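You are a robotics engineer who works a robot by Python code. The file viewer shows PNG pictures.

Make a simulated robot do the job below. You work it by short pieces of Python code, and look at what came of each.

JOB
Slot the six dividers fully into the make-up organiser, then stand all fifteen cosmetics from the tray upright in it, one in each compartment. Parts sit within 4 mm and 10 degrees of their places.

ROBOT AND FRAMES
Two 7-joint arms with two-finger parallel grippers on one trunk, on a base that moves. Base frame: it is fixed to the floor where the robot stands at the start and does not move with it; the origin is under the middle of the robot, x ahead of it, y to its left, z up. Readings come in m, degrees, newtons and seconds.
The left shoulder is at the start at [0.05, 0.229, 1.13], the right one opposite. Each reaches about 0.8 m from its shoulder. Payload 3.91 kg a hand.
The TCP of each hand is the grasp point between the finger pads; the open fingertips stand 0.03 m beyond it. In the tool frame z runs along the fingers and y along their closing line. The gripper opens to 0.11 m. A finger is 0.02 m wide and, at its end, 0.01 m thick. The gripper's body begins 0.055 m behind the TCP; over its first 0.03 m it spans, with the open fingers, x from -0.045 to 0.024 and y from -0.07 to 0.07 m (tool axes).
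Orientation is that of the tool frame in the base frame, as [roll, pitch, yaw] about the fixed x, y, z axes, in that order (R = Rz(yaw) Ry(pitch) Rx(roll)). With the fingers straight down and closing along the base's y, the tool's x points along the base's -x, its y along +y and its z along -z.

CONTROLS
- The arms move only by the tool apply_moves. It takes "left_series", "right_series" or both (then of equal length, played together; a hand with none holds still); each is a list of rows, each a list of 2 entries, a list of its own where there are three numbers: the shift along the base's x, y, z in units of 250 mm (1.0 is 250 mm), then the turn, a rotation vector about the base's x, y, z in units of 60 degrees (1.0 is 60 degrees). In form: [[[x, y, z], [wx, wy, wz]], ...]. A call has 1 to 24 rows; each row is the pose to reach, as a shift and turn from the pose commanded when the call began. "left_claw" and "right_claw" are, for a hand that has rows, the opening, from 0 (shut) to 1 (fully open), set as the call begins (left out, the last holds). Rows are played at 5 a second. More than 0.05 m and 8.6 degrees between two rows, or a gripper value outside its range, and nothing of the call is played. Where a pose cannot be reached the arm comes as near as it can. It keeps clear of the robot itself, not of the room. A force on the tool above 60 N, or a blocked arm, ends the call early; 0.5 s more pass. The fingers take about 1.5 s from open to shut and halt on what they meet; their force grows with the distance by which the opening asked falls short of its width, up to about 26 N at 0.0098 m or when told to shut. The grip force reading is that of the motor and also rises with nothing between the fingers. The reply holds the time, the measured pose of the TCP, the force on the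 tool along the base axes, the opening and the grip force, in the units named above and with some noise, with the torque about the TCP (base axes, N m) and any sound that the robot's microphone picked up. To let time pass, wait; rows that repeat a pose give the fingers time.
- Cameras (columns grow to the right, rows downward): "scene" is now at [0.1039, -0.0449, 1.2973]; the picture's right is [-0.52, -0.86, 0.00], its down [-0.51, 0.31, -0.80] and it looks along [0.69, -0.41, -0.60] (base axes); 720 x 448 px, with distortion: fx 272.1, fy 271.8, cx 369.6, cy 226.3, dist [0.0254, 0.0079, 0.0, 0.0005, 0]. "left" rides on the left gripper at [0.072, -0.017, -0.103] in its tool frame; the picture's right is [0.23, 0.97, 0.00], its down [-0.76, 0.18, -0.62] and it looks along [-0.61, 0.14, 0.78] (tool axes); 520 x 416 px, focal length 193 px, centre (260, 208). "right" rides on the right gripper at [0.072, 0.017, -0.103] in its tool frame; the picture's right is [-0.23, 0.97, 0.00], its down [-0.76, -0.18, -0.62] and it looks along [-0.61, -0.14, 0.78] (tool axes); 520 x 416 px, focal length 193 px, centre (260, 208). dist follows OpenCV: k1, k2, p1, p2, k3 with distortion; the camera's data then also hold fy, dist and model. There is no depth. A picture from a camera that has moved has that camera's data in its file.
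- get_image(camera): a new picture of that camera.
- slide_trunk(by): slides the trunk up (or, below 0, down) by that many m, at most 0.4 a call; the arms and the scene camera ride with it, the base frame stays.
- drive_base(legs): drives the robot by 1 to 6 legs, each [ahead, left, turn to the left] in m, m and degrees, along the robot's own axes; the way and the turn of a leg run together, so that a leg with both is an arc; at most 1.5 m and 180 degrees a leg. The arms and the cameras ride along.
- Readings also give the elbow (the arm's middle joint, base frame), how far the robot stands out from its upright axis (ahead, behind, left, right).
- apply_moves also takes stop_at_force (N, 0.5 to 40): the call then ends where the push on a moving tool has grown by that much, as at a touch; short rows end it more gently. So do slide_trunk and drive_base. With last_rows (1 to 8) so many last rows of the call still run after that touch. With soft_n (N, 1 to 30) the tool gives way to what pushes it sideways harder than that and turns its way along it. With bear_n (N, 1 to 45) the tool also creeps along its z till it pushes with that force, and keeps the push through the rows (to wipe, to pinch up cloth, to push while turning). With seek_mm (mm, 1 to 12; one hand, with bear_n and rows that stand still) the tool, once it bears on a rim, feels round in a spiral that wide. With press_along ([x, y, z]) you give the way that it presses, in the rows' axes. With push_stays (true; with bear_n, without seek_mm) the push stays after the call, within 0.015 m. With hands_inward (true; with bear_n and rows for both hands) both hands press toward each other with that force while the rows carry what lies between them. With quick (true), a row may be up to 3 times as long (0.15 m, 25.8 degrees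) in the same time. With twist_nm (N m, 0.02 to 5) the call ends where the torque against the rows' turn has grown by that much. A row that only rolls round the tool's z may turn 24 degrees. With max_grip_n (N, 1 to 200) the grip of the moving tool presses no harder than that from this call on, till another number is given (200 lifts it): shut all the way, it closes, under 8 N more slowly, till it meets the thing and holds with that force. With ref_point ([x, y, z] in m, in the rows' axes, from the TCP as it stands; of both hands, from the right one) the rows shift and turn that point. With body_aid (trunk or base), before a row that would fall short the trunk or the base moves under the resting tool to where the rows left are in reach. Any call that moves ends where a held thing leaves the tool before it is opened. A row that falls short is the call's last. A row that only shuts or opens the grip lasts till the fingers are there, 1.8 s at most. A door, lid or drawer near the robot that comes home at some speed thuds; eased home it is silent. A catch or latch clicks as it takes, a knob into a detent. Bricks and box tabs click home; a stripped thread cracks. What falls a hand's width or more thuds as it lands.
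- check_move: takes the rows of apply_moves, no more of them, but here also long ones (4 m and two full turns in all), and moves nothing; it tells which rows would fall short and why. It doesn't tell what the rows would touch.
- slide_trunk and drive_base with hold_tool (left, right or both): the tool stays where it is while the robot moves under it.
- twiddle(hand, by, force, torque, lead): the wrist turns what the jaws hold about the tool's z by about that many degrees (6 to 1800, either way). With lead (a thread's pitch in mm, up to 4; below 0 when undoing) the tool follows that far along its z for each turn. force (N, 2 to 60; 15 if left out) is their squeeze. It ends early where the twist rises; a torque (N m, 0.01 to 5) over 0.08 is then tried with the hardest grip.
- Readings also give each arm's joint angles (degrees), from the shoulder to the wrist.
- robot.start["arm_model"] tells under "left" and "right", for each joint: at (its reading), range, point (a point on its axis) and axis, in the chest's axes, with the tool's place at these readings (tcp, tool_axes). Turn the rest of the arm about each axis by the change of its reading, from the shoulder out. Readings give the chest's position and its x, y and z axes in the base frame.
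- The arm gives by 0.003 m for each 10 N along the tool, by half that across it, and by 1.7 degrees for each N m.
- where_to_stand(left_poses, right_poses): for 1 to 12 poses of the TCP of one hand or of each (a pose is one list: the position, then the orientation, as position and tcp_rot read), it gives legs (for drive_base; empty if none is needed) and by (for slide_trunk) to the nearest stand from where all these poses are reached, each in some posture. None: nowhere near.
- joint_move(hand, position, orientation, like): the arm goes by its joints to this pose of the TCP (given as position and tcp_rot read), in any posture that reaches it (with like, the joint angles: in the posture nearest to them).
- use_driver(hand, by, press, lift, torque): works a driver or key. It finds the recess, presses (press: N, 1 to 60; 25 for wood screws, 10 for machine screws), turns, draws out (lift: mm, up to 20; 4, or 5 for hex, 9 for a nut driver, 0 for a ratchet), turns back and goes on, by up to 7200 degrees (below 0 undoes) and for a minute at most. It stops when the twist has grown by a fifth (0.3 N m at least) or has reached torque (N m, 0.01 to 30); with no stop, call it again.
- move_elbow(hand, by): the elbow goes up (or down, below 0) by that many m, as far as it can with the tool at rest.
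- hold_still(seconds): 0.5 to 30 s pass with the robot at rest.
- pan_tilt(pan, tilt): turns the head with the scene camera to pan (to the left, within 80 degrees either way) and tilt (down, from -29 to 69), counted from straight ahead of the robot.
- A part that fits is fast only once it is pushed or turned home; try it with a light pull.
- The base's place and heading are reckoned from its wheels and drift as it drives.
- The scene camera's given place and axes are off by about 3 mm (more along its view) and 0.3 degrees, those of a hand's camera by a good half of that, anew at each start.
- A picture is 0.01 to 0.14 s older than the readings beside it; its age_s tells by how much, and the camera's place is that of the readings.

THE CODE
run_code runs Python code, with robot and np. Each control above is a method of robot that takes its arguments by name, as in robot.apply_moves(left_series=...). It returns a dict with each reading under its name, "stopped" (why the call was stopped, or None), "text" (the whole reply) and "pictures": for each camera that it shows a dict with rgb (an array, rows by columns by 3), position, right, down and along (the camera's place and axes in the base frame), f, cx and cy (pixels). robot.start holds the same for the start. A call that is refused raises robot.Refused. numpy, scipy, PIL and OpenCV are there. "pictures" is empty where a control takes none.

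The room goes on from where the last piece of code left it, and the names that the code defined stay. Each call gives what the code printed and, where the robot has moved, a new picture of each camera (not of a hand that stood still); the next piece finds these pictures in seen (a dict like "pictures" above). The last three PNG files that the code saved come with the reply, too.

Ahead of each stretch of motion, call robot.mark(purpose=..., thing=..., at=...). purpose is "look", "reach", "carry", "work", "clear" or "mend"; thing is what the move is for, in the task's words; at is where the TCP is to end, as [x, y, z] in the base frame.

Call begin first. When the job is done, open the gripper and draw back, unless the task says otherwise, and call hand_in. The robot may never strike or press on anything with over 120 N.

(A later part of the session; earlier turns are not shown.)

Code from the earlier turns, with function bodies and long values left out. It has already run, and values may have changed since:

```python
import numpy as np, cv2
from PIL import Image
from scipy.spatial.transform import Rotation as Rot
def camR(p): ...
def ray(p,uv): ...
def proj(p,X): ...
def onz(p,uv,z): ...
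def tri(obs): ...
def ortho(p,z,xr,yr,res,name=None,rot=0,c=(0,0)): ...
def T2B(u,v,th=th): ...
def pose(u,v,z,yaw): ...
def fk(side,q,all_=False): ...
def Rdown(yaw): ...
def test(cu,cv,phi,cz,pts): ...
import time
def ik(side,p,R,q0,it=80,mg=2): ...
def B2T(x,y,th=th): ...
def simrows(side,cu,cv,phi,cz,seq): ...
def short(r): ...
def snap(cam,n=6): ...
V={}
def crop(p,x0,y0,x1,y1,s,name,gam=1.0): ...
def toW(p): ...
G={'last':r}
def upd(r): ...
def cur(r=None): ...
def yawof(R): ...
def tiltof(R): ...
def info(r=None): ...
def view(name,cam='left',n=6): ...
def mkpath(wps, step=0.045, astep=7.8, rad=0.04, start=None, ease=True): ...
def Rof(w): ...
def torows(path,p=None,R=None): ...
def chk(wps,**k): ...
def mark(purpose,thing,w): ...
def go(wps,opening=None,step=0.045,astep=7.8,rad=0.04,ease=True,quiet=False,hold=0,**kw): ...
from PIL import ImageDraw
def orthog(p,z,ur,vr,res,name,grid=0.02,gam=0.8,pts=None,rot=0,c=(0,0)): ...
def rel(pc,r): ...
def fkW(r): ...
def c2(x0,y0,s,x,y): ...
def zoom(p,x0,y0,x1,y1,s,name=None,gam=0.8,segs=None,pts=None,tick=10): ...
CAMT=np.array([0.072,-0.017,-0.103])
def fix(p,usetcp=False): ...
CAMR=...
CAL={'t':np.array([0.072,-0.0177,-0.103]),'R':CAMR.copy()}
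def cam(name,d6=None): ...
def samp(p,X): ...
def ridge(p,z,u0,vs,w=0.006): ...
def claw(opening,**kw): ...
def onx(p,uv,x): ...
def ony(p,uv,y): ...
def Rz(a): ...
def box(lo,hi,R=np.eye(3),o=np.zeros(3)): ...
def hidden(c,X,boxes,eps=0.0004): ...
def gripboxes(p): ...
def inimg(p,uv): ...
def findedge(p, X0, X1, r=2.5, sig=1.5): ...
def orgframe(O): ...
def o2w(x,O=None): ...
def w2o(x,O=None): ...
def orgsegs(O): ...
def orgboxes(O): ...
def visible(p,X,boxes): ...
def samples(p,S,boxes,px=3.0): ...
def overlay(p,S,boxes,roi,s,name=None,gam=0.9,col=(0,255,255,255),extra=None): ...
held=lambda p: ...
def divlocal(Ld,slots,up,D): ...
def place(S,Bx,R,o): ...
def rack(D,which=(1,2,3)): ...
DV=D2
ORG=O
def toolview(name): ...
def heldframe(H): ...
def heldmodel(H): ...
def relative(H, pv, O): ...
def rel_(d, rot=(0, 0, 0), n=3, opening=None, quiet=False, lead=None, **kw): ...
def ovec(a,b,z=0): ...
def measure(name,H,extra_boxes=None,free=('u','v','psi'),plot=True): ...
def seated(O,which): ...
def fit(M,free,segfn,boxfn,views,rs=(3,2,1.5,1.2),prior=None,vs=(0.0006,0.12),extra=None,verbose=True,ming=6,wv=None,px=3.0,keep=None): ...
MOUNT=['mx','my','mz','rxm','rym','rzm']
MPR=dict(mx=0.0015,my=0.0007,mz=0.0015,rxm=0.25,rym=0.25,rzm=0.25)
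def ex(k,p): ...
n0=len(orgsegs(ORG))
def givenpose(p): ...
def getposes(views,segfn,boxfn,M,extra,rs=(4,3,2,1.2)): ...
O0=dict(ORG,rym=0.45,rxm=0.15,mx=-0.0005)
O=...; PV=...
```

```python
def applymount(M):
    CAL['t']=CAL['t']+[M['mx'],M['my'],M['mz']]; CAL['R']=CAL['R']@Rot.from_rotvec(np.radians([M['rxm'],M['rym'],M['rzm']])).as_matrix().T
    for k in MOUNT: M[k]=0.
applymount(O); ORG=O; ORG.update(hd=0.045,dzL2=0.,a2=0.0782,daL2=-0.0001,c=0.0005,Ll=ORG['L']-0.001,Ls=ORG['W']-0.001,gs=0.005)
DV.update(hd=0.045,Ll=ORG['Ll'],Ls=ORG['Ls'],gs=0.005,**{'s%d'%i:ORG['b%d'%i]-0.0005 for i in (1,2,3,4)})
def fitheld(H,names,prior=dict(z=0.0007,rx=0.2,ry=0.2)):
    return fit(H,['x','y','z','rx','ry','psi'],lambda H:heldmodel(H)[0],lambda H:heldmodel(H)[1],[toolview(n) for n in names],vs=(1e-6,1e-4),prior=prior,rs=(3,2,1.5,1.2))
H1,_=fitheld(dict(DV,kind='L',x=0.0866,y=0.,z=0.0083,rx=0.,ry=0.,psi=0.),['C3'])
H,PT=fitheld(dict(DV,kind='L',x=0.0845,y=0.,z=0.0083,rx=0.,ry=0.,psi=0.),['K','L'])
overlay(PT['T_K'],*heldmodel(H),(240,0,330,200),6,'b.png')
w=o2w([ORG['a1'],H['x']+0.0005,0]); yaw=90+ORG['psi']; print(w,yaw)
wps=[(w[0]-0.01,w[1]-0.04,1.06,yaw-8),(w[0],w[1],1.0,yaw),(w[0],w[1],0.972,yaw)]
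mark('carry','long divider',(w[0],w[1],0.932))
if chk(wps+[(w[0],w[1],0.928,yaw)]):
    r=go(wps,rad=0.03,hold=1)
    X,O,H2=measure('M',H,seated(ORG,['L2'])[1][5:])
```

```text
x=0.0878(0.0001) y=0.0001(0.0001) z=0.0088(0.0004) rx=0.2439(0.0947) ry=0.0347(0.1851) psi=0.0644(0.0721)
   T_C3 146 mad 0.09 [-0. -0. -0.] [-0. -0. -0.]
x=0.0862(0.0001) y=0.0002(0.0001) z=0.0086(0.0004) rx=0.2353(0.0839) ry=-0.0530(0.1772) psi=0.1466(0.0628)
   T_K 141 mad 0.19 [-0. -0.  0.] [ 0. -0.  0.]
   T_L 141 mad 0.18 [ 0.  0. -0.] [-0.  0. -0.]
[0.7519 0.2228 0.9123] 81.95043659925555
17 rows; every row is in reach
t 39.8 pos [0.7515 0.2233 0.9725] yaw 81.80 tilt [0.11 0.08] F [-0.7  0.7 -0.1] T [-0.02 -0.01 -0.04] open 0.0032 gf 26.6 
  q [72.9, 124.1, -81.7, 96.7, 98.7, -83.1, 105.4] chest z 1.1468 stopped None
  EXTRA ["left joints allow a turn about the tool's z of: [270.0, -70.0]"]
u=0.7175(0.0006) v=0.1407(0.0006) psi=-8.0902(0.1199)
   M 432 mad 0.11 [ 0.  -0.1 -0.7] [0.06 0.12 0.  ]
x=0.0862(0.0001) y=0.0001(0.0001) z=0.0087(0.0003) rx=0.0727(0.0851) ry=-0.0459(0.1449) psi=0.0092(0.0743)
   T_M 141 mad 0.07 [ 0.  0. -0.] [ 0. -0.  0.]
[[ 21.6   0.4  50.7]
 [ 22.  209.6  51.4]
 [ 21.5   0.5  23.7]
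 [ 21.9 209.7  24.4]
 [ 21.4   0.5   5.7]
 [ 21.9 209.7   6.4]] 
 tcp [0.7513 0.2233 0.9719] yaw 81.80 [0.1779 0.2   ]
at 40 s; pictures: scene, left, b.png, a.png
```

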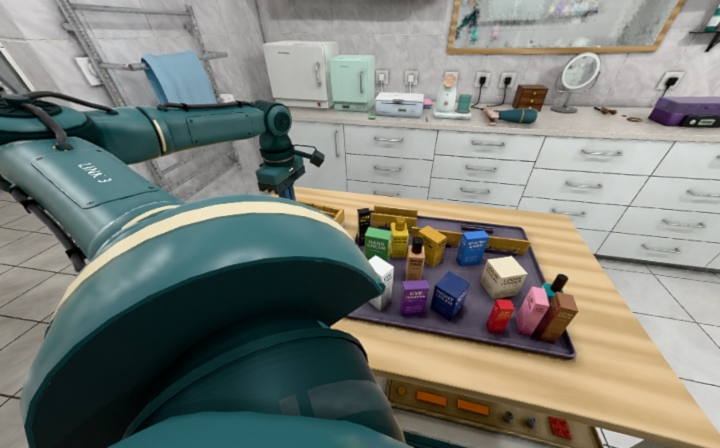

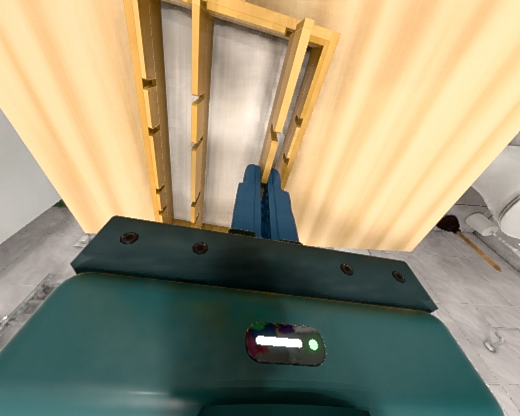

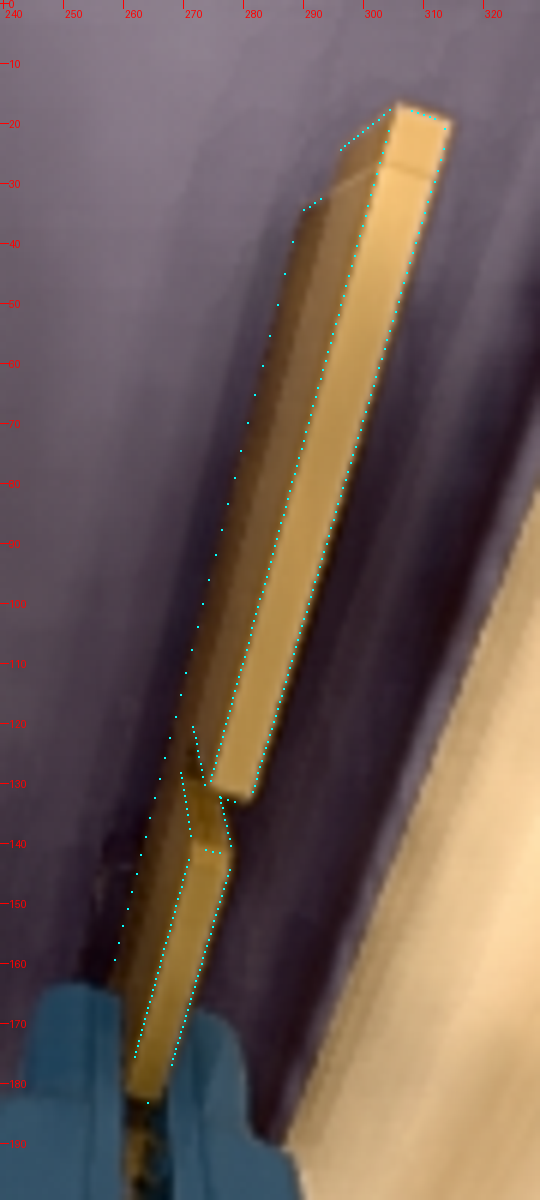

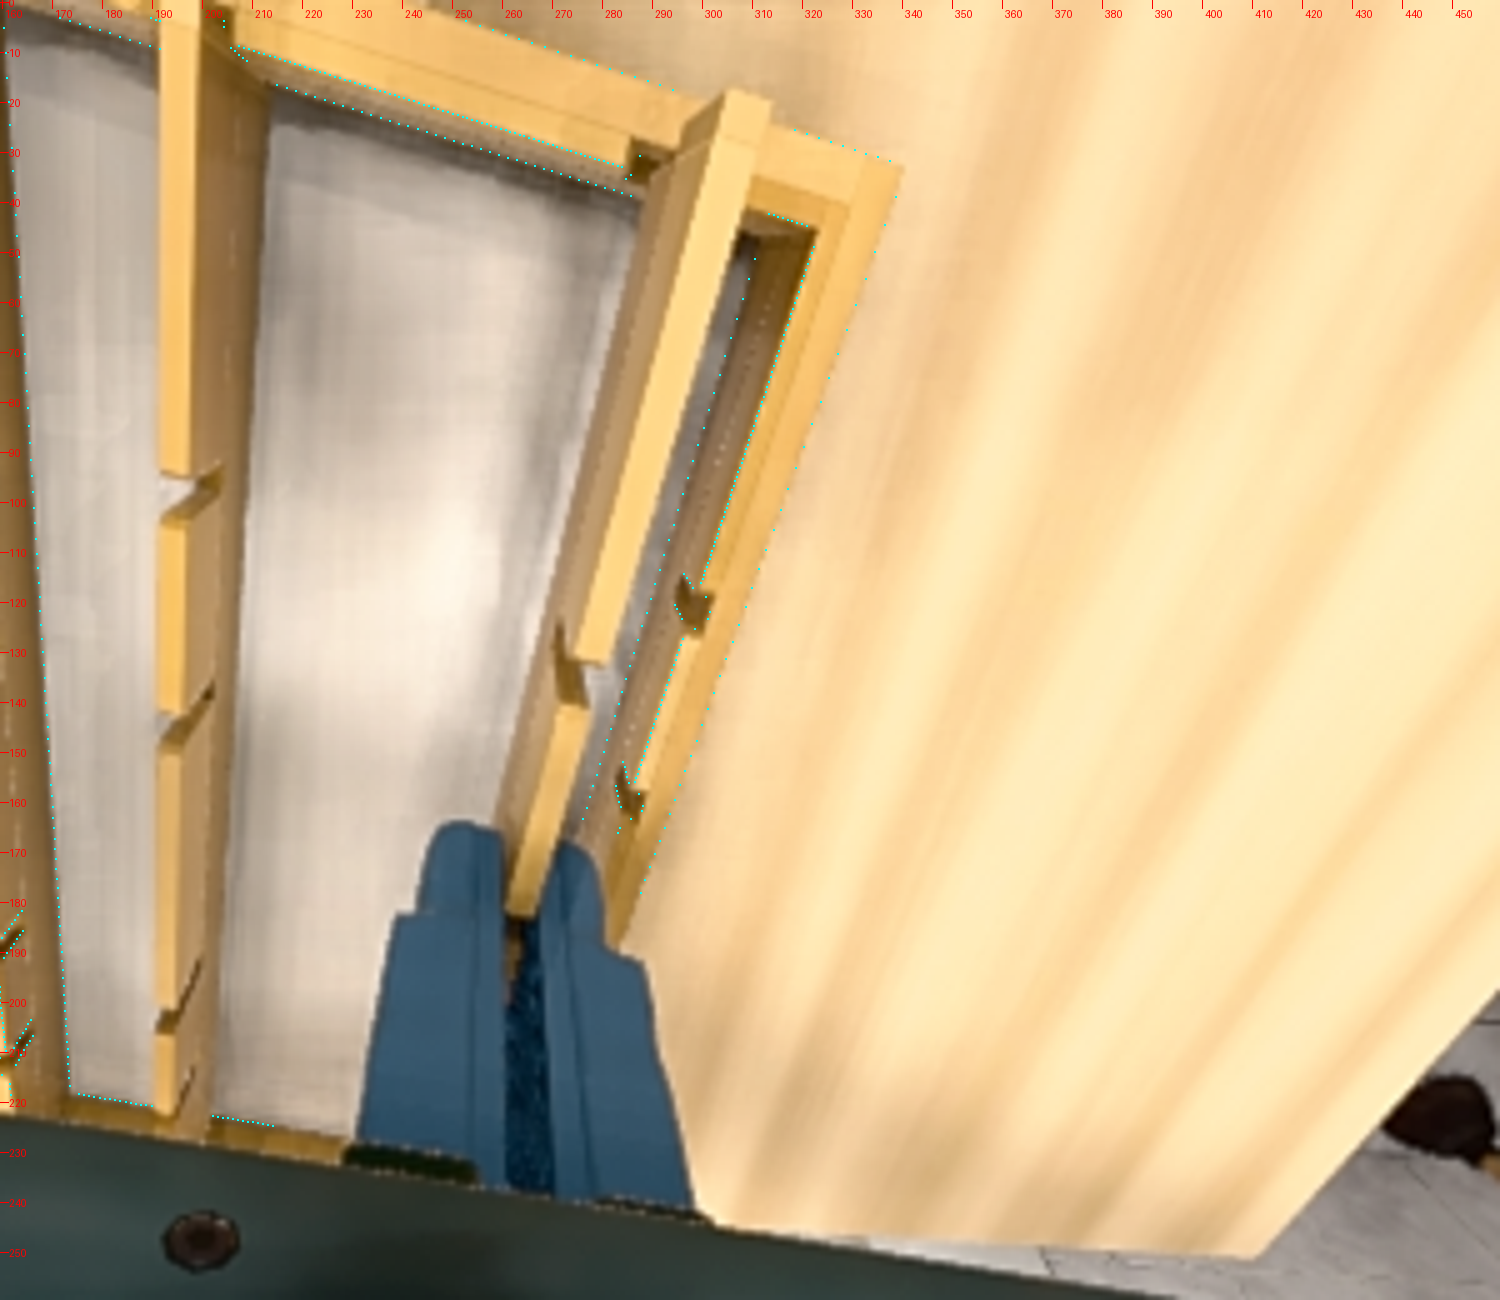

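```python
mark('work','long divider',(w[0],w[1],0.932))
r=rel_(ovec(0.0006,0.0001,-0.0205),n=5,lead=1,stop_at_force=3)
X,O,H2=measure('N',H2,seated(ORG,['L2'])[1][5:])
```

```text
t 41.2 pos [0.7514 0.2223 0.953 ] yaw 81.80 tilt [0.11 0.08] F [ 0.7 -0.3 -0.2] T [-0.01 -0.   -0.01] open 0.0032 gf 26.3 
  q [73.0, 123.5, -85.3, 96.6, 98.2, -79.6, 105.5] chest z 1.1468 stopped None
  EXTRA ["left joints allow a turn about the tool's z of: [270.0, -70.0]"]
u=0.7166(0.0006) v=0.1399(0.0006) psi=-8.0521(0.1201)
   N 413 mad 0.11 [ 0.1  0.  -1.7] [0.03 0.16 0.  ]
x=0.0861(0.0001) y=-0.0001(0.0001) z=0.0087(0.0003) rx=0.1233(0.0973) ry=-0.0379(0.1461) psi=-0.0466(0.0793)
   T_N 141 mad 0.11 [ 0.  0. -0.] [-0. -0.  0.]
[[ 22.5   0.3  30.2]
 [ 22.9 209.5  30.7]
 [ 22.4   0.4   3.2]
 [ 22.8 209.5   3.7]
 [ 22.4   0.4 -14.8]
 [ 22.8 209.6 -14.3]] 
 tcp [0.7512 0.2223 0.9513] yaw 81.80 [0.1415 0.2439]
at 41 s; pictures: scene, left, a.png
```

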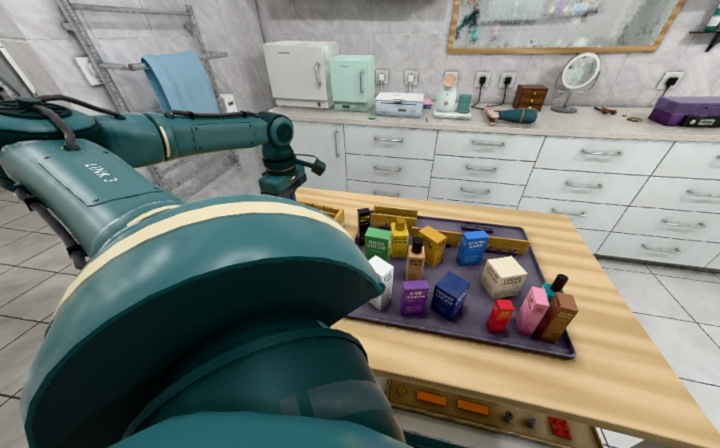

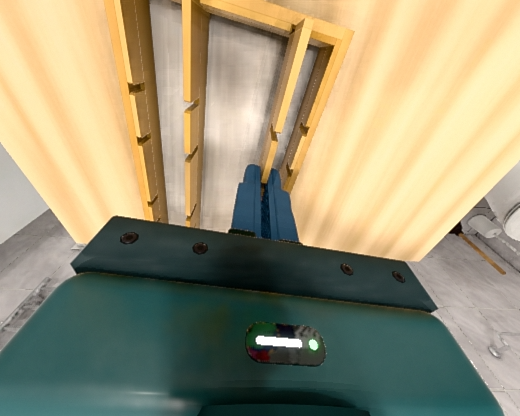

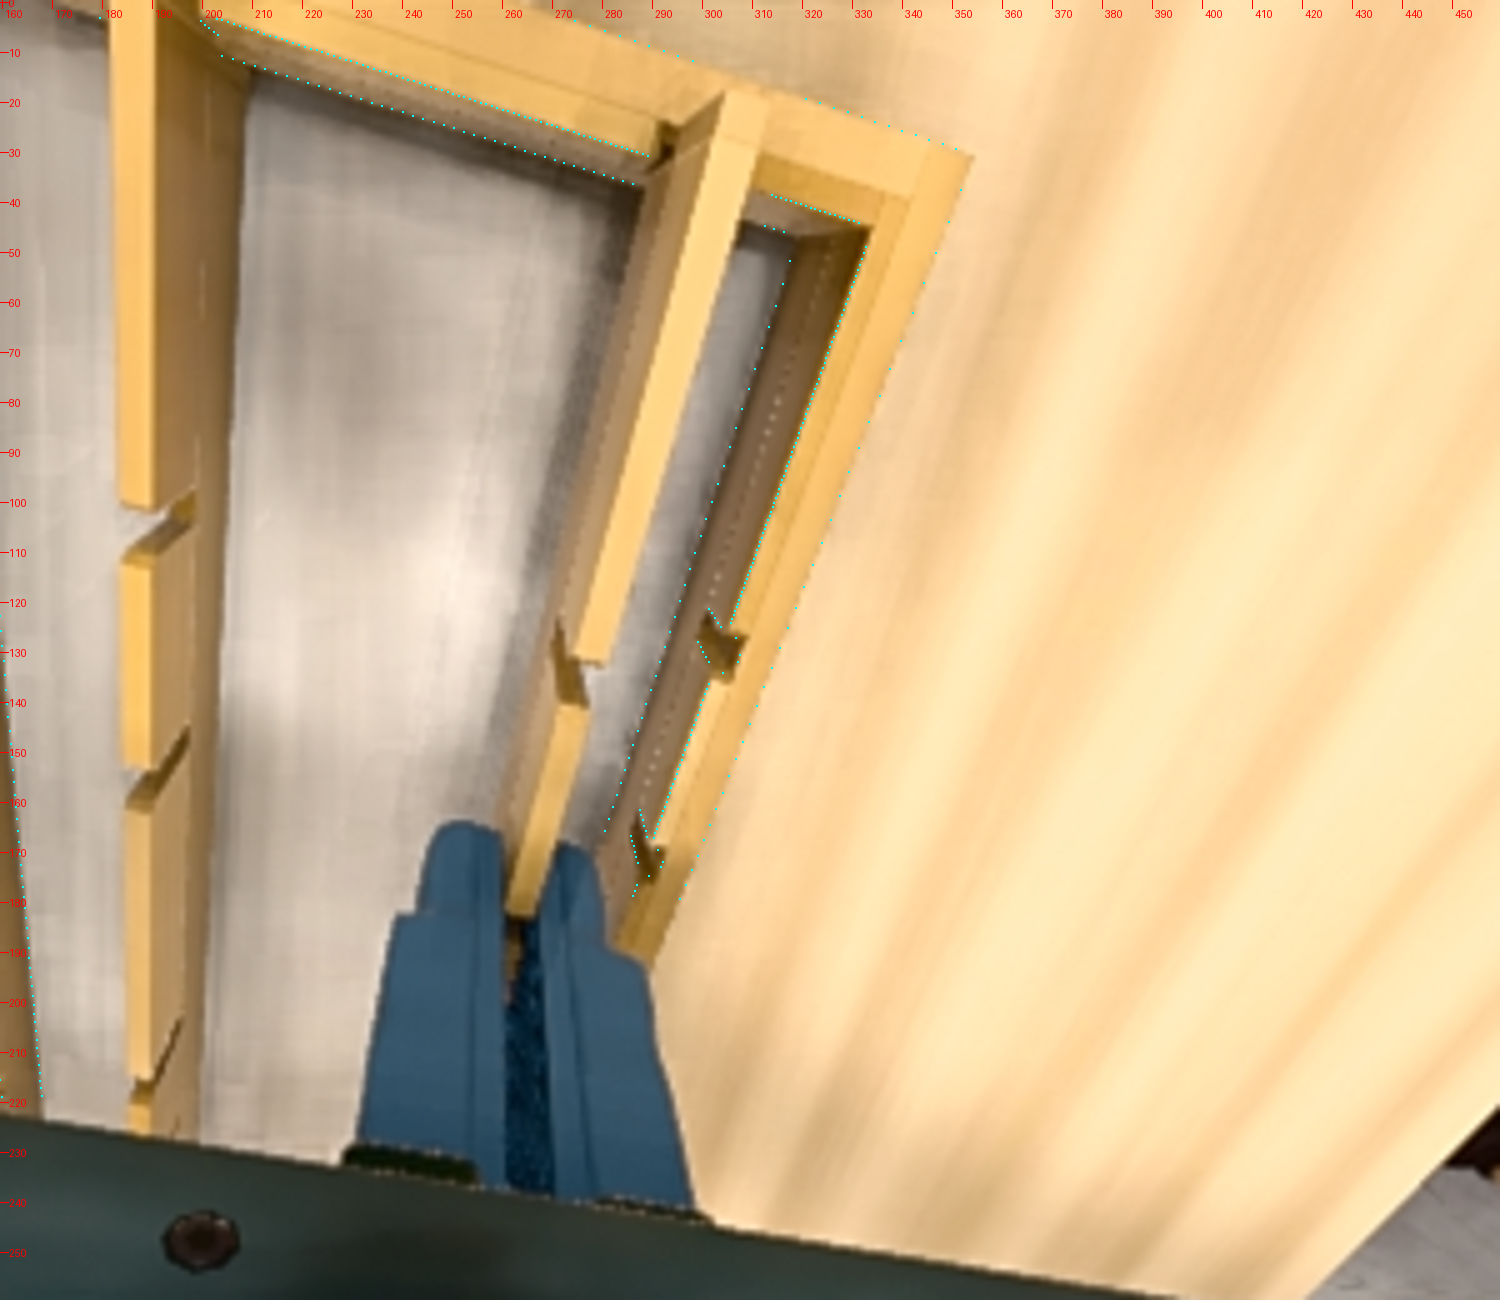

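```python
r=rel_(ovec(-0.0003,0.0001,-0.023),n=6,lead=1,stop_at_force=3)
X,O,H2=measure('O',H2,seated(ORG,['L2'])[1][5:])
```

```text
t 43.2 pos [0.7522 0.2227 0.9322] yaw 81.80 tilt [0.11 0.08] F [1.  0.1 0.2] T [-0.03 -0.03  0.02] open 0.0032 gf 26.0 
  q [72.9, 122.7, -88.8, 96.4, 97.8, -76.1, 105.5] chest z 1.1468 stopped stopped in row 6 (left hand): the force on the tool changed by as much as was asked; the commanded pose now lies on the row's line, as far along as the tool got
  EXTRA ["left joints allow a turn about the tool's z of: [270.0, -70.0]", "stopped in row 6 (left hand): the force on the tool changed by as much as was asked; the commanded pose now lies on the row's line, as far along as the tool got"]
u=0.7173(0.0006) v=0.1403(0.0006) psi=-8.0432(0.1195)
   O 402 mad 0.09 [ 0.  -0.  -1.2] [0.04 0.13 0.  ]
x=0.0861(0.0001) y=-0.0000(0.0001) z=0.0087(0.0003) rx=0.1533(0.1111) ry=-0.0480(0.1470) psi=-0.0145(0.0790)
   T_O 135 mad 0.10 [-0. -0.  0.] [-0.  0. -0.]
[[ 22.6   0.4   9.9]
 [ 23.1 209.6  10.5]
 [ 22.5   0.5 -17.1]
 [ 23.1 209.6 -16.5]
 [ 22.5   0.5 -35.1]
 [ 23.  209.7 -34.5]] 
 tcp [0.752  0.2228 0.931 ] yaw 81.80 [0.1519 0.2124]
at 43 s; pictures: scene, left, a.png
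```

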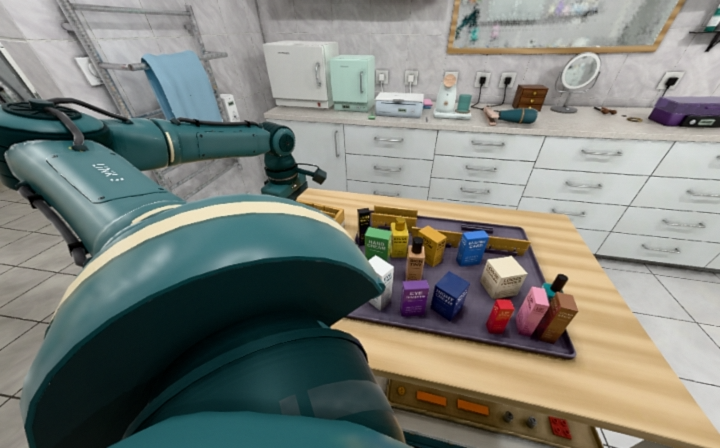

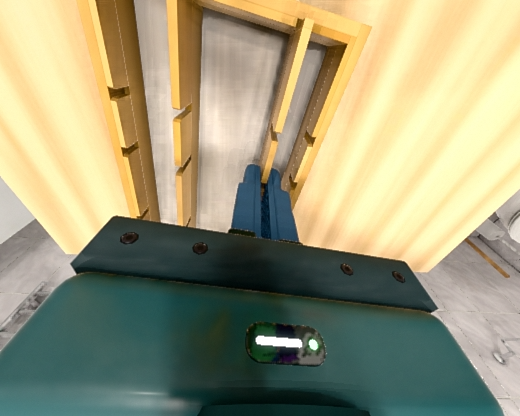

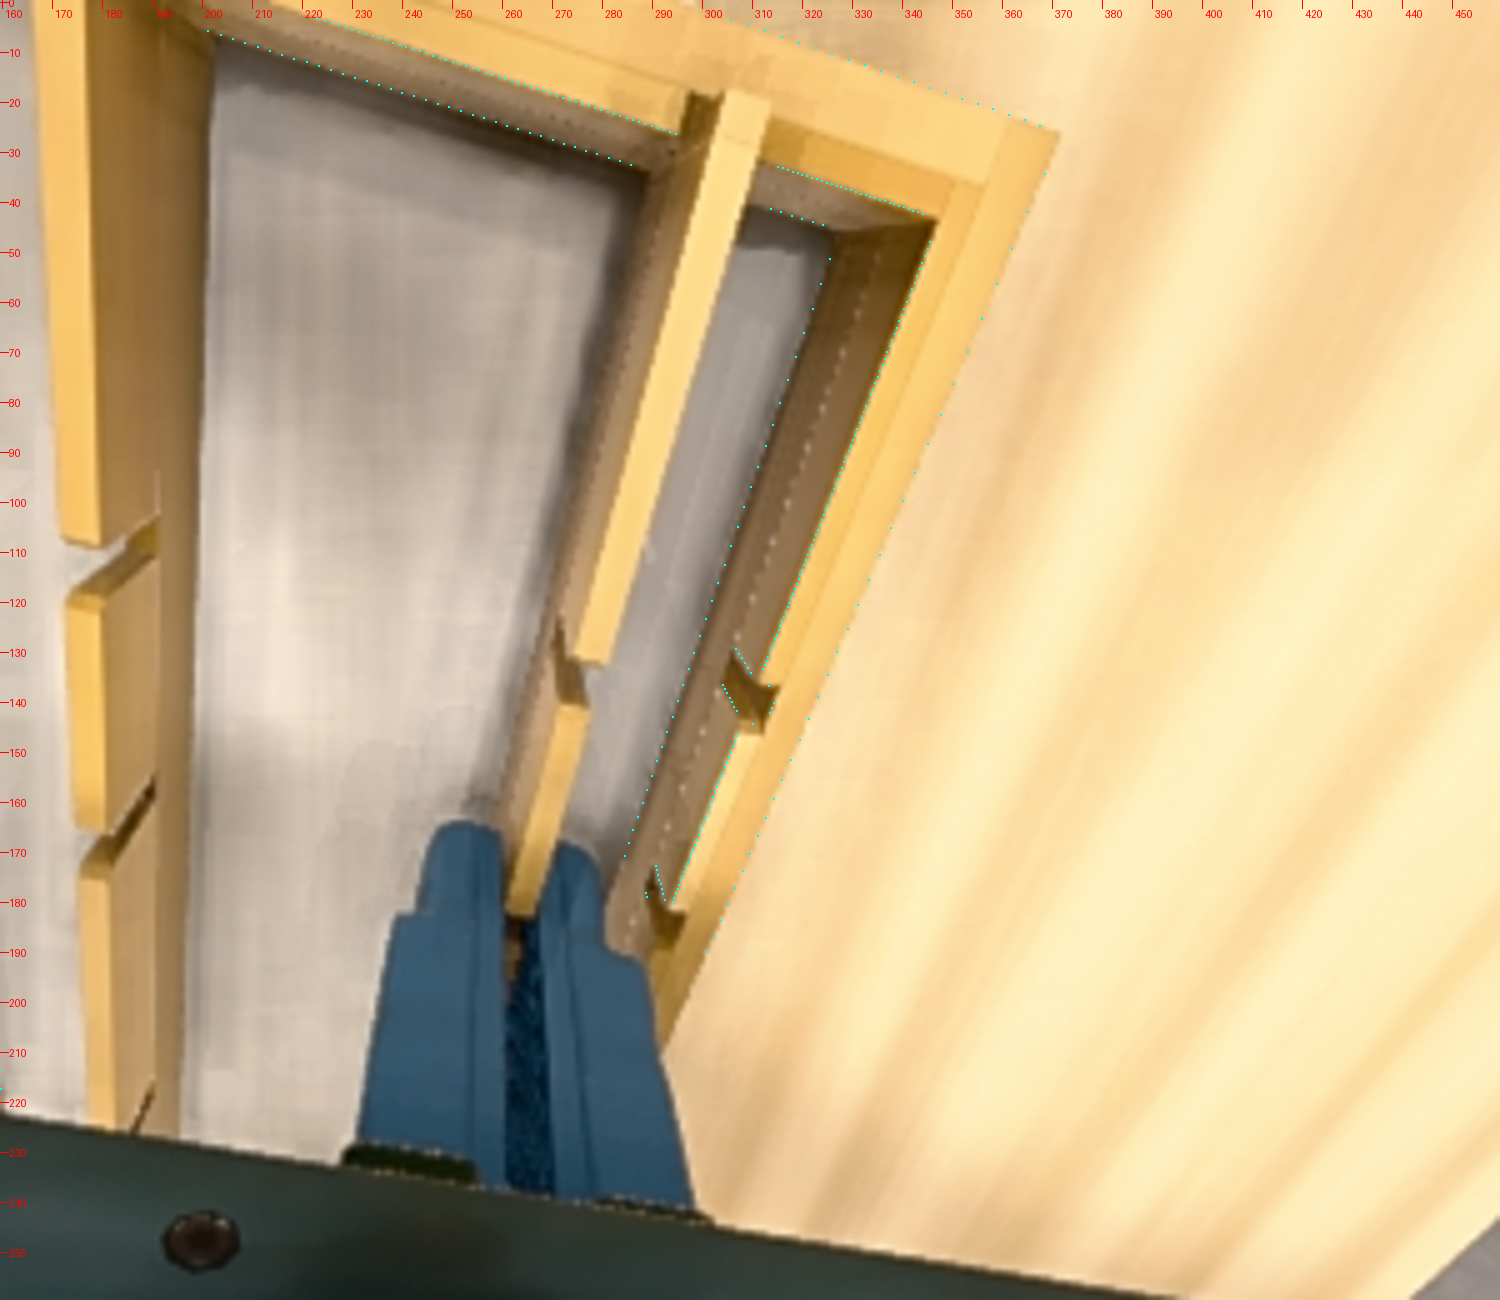

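```python
def planeu(p,u,vr,zr,res,gam=0.7):
    vs=np.arange(vr[1],vr[0],-res); zs=np.arange(zr[1],zr[0],-res); Z,Vv=np.meshgrid(zs,vs,indexing='ij')
    uv=proj(p,np.c_[np.full(Z.size,u),Vv.ravel(),Z.ravel()]).reshape(*Z.shape,2).astype(np.float32)
    im=cv2.remap(p['rgb'],uv[...,0],uv[...,1],cv2.INTER_CUBIC); I=Image.fromarray((255*(im/255.)**gam).astype(np.uint8)); D=ImageDraw.Draw(I)
    for v in np.arange(np.ceil(vr[0]/0.02)*0.02,vr[1],0.02): x=(vr[1]-v)/res; D.line([(x,0),(x,10)],fill=(255,0,0)); D.text((x+2,0),'%.2f'%v,fill=(255,0,0))
    return np.array(I)
rows=[planeu(cam(k),u,(-0.36,0.08),(0.86,0.925),0.0003) for k,u in [('A',0.795),('I',0.795),('L',0.795),('J',0.799),('I',0.835),('L',0.835),('I',0.8746),('L',0.8746)]]
Image.fromarray(np.concatenate(rows[:4])).save('a.png');Image.fromarray(np.concatenate(rows[4:])).save('b.png')
```

```text
at 43 s; pictures: a.png, b.png
```

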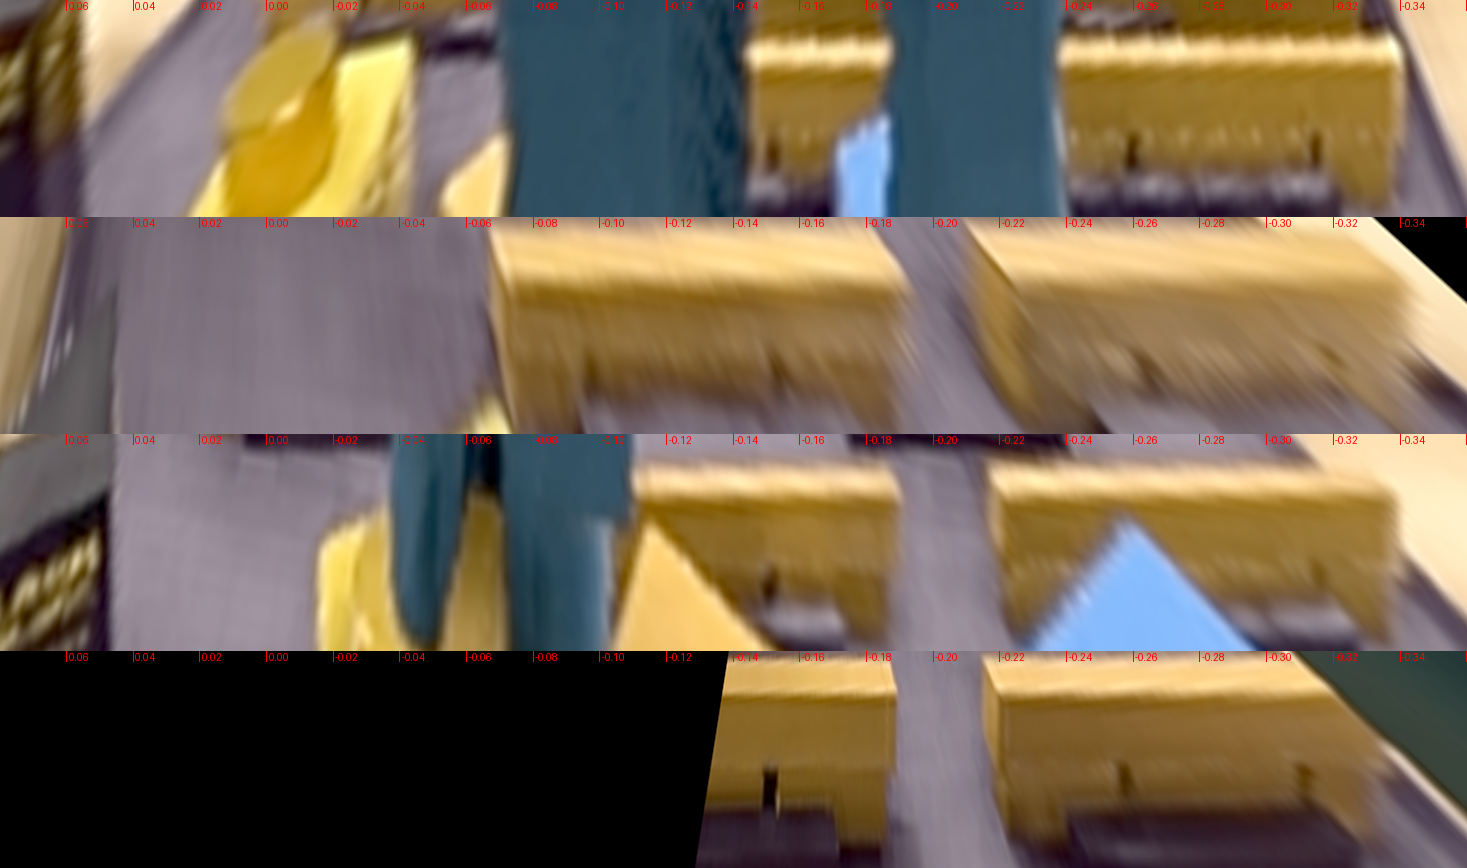

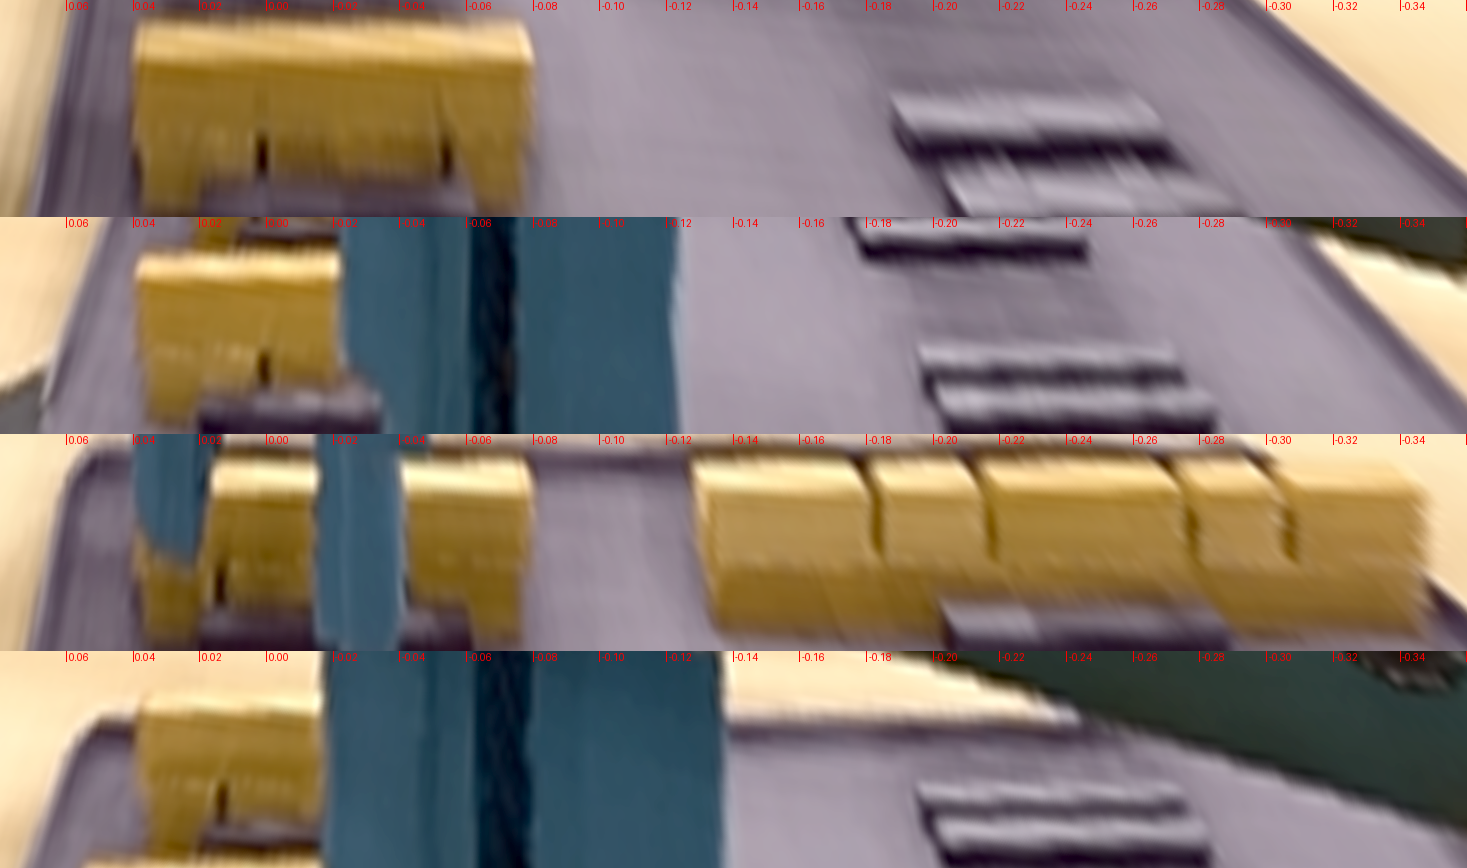

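```python
def P3(l): return [((x+0.5)/3-0.5,(y+0.5)/3-0.5) for x,y in l]
def P6(l): return [c2(330,190,6,x,y) for x,y in l]
tops={
'brown':[('A',P3([(436,117),(508,143),(502,248),(436,229)])),('A_scene',P6([(1386,568),(1478,590),(1519,683),(1420,665)]))],
'pink':[('A',P3([(553,167),(607,181),(592,296),(545,283)])),('A_scene',P6([(1236,538),(1305,543),(1342,655),(1268,645)]))],
'red':[('A',P3([(690,186),(750,186),(750,252),(690,248)])),('L',P3([(133,42),(171,18),(219,104),(186,122)]))],
'navy':[('A',P3([(892,262),(963,345),(880,421),(820,345)])),('L',P3([(420,28),(557,112),(530,258),(408,200)]))],
'purple':[('A',P3([(1012,310),(1120,308),(1108,356),(1004,361)])),('A_scene',P6([(440,510),(585,502),(602,545),(440,555)]))],
'white':[('A',P3([(1228,353),(1266,432),(1190,479),(1152,410)])),('A_scene',P6([(275,352),(388,422),(320,476),(203,407)]))],
'cream':[('A',P3([(572,407),(680,392),(705,487),(608,500)])),('L',P3([(313,308),(410,416),(338,470),(233,378)]))],
'green':[('A',P3([(1122,556),(1196,578),(1157,618),(1088,596)])),('L',P3([(855,295),(1007,293),(991,383),(850,384)]))],
'orange':[('L',P3([(1052,42),(1110,30),(1096,230),(1043,241)])),('A',P3([(1273,427),(1300,440),(1230,535),(1206,527)]))],
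'black':[('I',P3([(862,300),(945,265),(959,320),(882,358)])),('A',P3([(1093,700),(1143,693),(1143,713),(1097,720)]))],
'amber':[('I',P3([(357,135),(522,255),(492,337),(332,232)])),('L',P3([(640,428),(742,490),(710,550),(609,494)]))],
'blue':[('I',P3([(178,207),(243,280),(150,342),(82,275)])),('L',P3([(518,500),(547,537),(472,573),(438,538)]))],
'perf':[('I',P3([(577,198),(677,170),(720,325),(637,352)])),('A',P3([(958,603),(1020,603),(1005,665),(950,665)]))],
'skin':[('L',P3([(660,297),(737,272),(757,372),(683,394)])),('A',P3([(957,510),(1018,490),(1012,535),(955,552)]))],
'teal':[('A',P3([(455,287),(512,300),(503,370),(452,355)])),('A_scene',P6([(1303,520),(1385,525),(1425,590),(1338,612)]))],
}
IT={}
for n,o in tops.items():
    zs=np.arange(0.89,1.0,0.0005); e=[np.linalg.norm(onz(cam(o[0][0]),o[0][1],z).mean(0)-onz(cam(o[1][0]),o[1][1],z).mean(0)) for z in zs]; z=zs[np.argmin(e)]
    Q=onz(cam(o[0][0]),o[0][1],z)[:,:2]; e1=(Q[1]-Q[0]+Q[2]-Q[3])/2; e2=(Q[3]-Q[0]+Q[2]-Q[1])/2
    if np.linalg.norm(e1)<np.linalg.norm(e2): e1,e2=e2,e1
    ps=(np.degrees(np.arctan2(e1[1],e1[0]))+90)%180-90
    IT[n]=dict(u=Q[:,0].mean(),v=Q[:,1].mean(),psi=ps,l=np.linalg.norm(e1),w=np.linalg.norm(e2),zt=z)
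    print(n,{k:round(float(x),4) for k,x in IT[n].items()},round(min(e),4))
for n,o in dict(perf=[('I',P3([(638,277)])),('A',P3([(993,660)]))],skin=[('L',P3([(701,356)])),('A',P3([(994,545)]))],teal=[('L',P3([(42,345)])),('A',P3([(453,344)]))]).items():
    X,e=tri([(cam(k),np.array(q[0])) for k,q in o]); print(n,X,e); IT[n]['zc']=X[2]; IT[n]['rc']=0.008
```

```text
brown {'u': 0.5857, 'v': -0.3242, 'psi': -7.1216, 'l': 0.0325, 'w': 0.0232, 'zt': 0.957} 0.0002
pink {'u': 0.5925, 'v': -0.2895, 'psi': -5.7923, 'l': 0.0379, 'w': 0.0184, 'zt': 0.953} 0.0005
red {'u': 0.5765, 'v': -0.2382, 'psi': -78.7505, 'l': 0.0233, 'w': 0.0205, 'zt': 0.9385} 0.0031
navy {'u': 0.6074, 'v': -0.1564, 'psi': 58.0819, 'l': 0.0473, 'w': 0.0459, 'zt': 0.9265} 0.0024
purple {'u': 0.5837, 'v': -0.0901, 'psi': -75.2655, 'l': 0.0446, 'w': 0.0193, 'zt': 0.9425} 0.0017
white {'u': 0.5981, 'v': -0.0213, 'psi': 57.082, 'l': 0.0437, 'w': 0.0314, 'zt': 0.9635} 0.0006
cream {'u': 0.6812, 'v': -0.2624, 'psi': -69.1956, 'l': 0.0536, 'w': 0.0496, 'zt': 0.9265} 0.0
green {'u': 0.6766, 'v': -0.0064, 'psi': 84.9278, 'l': 0.0427, 'w': 0.0258, 'zt': 0.973} 0.0019
orange {'u': 0.6314, 'v': 0.0525, 'psi': 6.6189, 'l': 0.0555, 'w': 0.0188, 'zt': 0.9245} 0.0024
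black {'u': 0.7663, 'v': 0.0463, 'psi': -68.851, 'l': 0.0272, 'w': 0.0186, 'zt': 0.959} 0.0002
amber {'u': 0.7428, 'v': -0.1181, 'psi': 51.0444, 'l': 0.0547, 'w': 0.0324, 'zt': 0.935} 0.0035
blue {'u': 0.7473, 'v': -0.2038, 'psi': -69.3099, 'l': 0.0481, 'w': 0.0222, 'zt': 0.95} 0.0009
perf {'u': 0.7534, 'v': -0.0426, 'psi': 11.8424, 'l': 0.0494, 'w': 0.0352, 'zt': 0.929} 0.0001
skin {'u': 0.6734, 'v': -0.0848, 'psi': 2.5264, 'l': 0.0352, 'w': 0.031, 'zt': 0.946} 0.0014
teal {'u': 0.6447, 'v': -0.3417, 'psi': -9.57, 'l': 0.0316, 'w': 0.024, 'zt': 0.9165} 0.0037
perf [ 0.753  -0.0435  0.9532] [array([ 0.1, -0.3]), array([-0.1,  0.1])]
skin [ 0.6743 -0.0857  0.9674] [array([ 0.2, -1.1]), array([-0.5,  0.6])]
teal [ 0.6444 -0.3401  0.9499] [array([-0.1, -1. ]), array([-0.3,  0.8])]
at 43 s; pictures: none, as the robot has not moved
```

```python
NAMES=list(IT)
def itemlocal(l,w,h,hc=None,rc=None):
    m=0.0015; S=[]
    for z in (0,h):
        for s in (-1,1):
            S.append(((-l/2+m,s*w/2,z),(l/2-m,s*w/2,z))); S.append(((s*l/2,-w/2+m,z),(s*l/2,w/2-m,z)))
    for s in (-1,1):
        for t in (-1,1): S.append(((s*l/2,t*w/2,m),(s*l/2,t*w/2,h-m)))
    Bx=[([-l/2,-w/2,0],[l/2,w/2,h])]
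    if hc is not None:
        an=np.radians(np.arange(0,361,30)); c=np.c_[rc*np.cos(an),rc*np.sin(an),np.full(len(an),hc)]*[1.012,1.012,1]
        S+=[(c[i],c[i+1]) for i in range(12)]; Bx.append(([-rc*0.95,-rc*0.95,h],[rc*0.95,rc*0.95,hc-0.0005]))
    return np.array(S,float),Bx
def itemmodel(M,n):
    zf=M.get('zf_'+n,M['zf'])
    S,Bx=itemlocal(M['l_'+n],M['w_'+n],M['zt_'+n]-zf,M['zc_'+n]-zf if 'zc_'+n in M else None,M.get('rc_'+n))
    return place(S,Bx,Rz(M['psi_'+n]),np.array([M['u_'+n],M['v_'+n],zf]))
def traymodel(M,names):
    o=[itemmodel(M,n) for n in names]; return np.concatenate([x[0] for x in o]),[b for x in o for b in x[1]]
TM={'zf':0.8657}
for n in NAMES:
    for k,x in IT[n].items(): TM[k+'_'+n]=float(x)
TM.update(rc_perf=0.009,rc_skin=0.009,rc_teal=0.007)
rackB=[box([u-0.002,v0,0.866],[u+0.002,v1,0.911]) for u,v0,v1 in [(0.797,-0.339,-0.219),(0.797,-0.19,-0.07),(0.837,-0.079,0.04),(0.877,-0.079,0.04)]]
rimB=[box([0.55,-0.365,0.86],[0.555,0.075,0.875])]
def ex2(k,p): return rackB+(held(p) if k=='L' else [])
keys=[k for k in TM if k!='zf']
t0=time.time()
VS=['A','I','L','B','J','A_scene','d_left']
V['d_left']['open']=0.11
T2,PV=fit(TM,keys+['zf'],lambda M:traymodel(M,NAMES)[0],lambda M:traymodel(M,NAMES)[1],VS,extra=ex2,rs=(4,3,2.5,2,1.5,1.2),prior={k:(4 if k.startswith('psi') else 0.004) for k in keys},verbose=False,ming=8)
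def show(M):
    for n in NAMES: print('%-7s u %.4f v %.4f psi %6.1f  l %.1f(%.1f) w %.1f(%.1f) h %.1f'%(n,M['u_'+n],M['v_'+n],M['psi_'+n],M['l_'+n]*1e3,G['sd'].get('l_'+n,0)*1e3,M['w_'+n]*1e3,G['sd'].get('w_'+n,0)*1e3,(M['zt_'+n]-M['zf'])*1e3),'cap %.1f r %.1f'%((M['zc_'+n]-M['zf'])*1e3,M['rc_'+n]*1e3) if 'zc_'+n in M else '')
    print('zf',M['zf'])
show(T2); print(time.time()-t0)
overlay(PV['A'],*traymodel(T2,NAMES),(130,20,450,250),5,'a.png',gam=0.7);overlay(PV['L'],*traymodel(T2,NAMES),(0,0,390,200),4,'b.png',gam=0.7);overlay(PV['I'],*traymodel(T2,NAMES),(0,0,330,130),5,'c.png',gam=0.7)
```

```text
brown   u 0.5862 v -0.3233 psi   -6.8  l 31.8(0.2) w 22.7(0.1) h 93.7 
pink    u 0.5943 v -0.2896 psi   -4.8  l 36.1(0.1) w 19.3(0.1) h 87.5 
red     u 0.5782 v -0.2379 psi  -81.0  l 22.6(0.1) w 18.7(0.1) h 71.6 
navy    u 0.6095 v -0.1552 psi   58.0  l 43.6(0.1) w 48.7(0.1) h 67.4 
purple  u 0.5853 v -0.0893 psi  -74.0  l 43.9(0.2) w 18.6(0.2) h 77.7 
white   u 0.5995 v -0.0198 psi   58.0  l 44.7(0.3) w 32.3(0.2) h 97.5 
cream   u 0.6807 v -0.2615 psi  -67.2  l 54.3(0.1) w 49.5(0.1) h 63.6 
green   u 0.6791 v -0.0051 psi   84.1  l 49.0(0.3) w 27.8(0.2) h 107.4 
orange  u 0.6311 v 0.0506 psi    5.7  l 54.2(0.2) w 19.2(0.2) h 65.0 
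black   u 0.7661 v 0.0449 psi  -65.7  l 27.3(0.2) w 18.4(0.3) h 99.0 
amber   u 0.7433 v -0.1163 psi   50.2  l 54.2(0.2) w 32.3(0.1) h 73.2 
blue    u 0.7483 v -0.2069 psi  -69.0  l 48.8(0.1) w 22.9(0.1) h 81.8 
perf    u 0.7534 v -0.0425 psi   12.5  l 49.1(0.2) w 36.2(0.2) h 67.7 cap 95.5 r 10.0
skin    u 0.6749 v -0.0850 psi    5.4  l 35.4(0.2) w 31.2(0.2) h 75.8 cap 106.0 r 10.7
teal    u 0.6451 v -0.3410 psi  -11.6  l 27.9(0.2) w 23.0(0.2) h 52.6 cap 87.6 r 7.3
zf 0.8642193931284299
5.610651016235352
at 43 s; pictures: a.png, b.png, c.png
```

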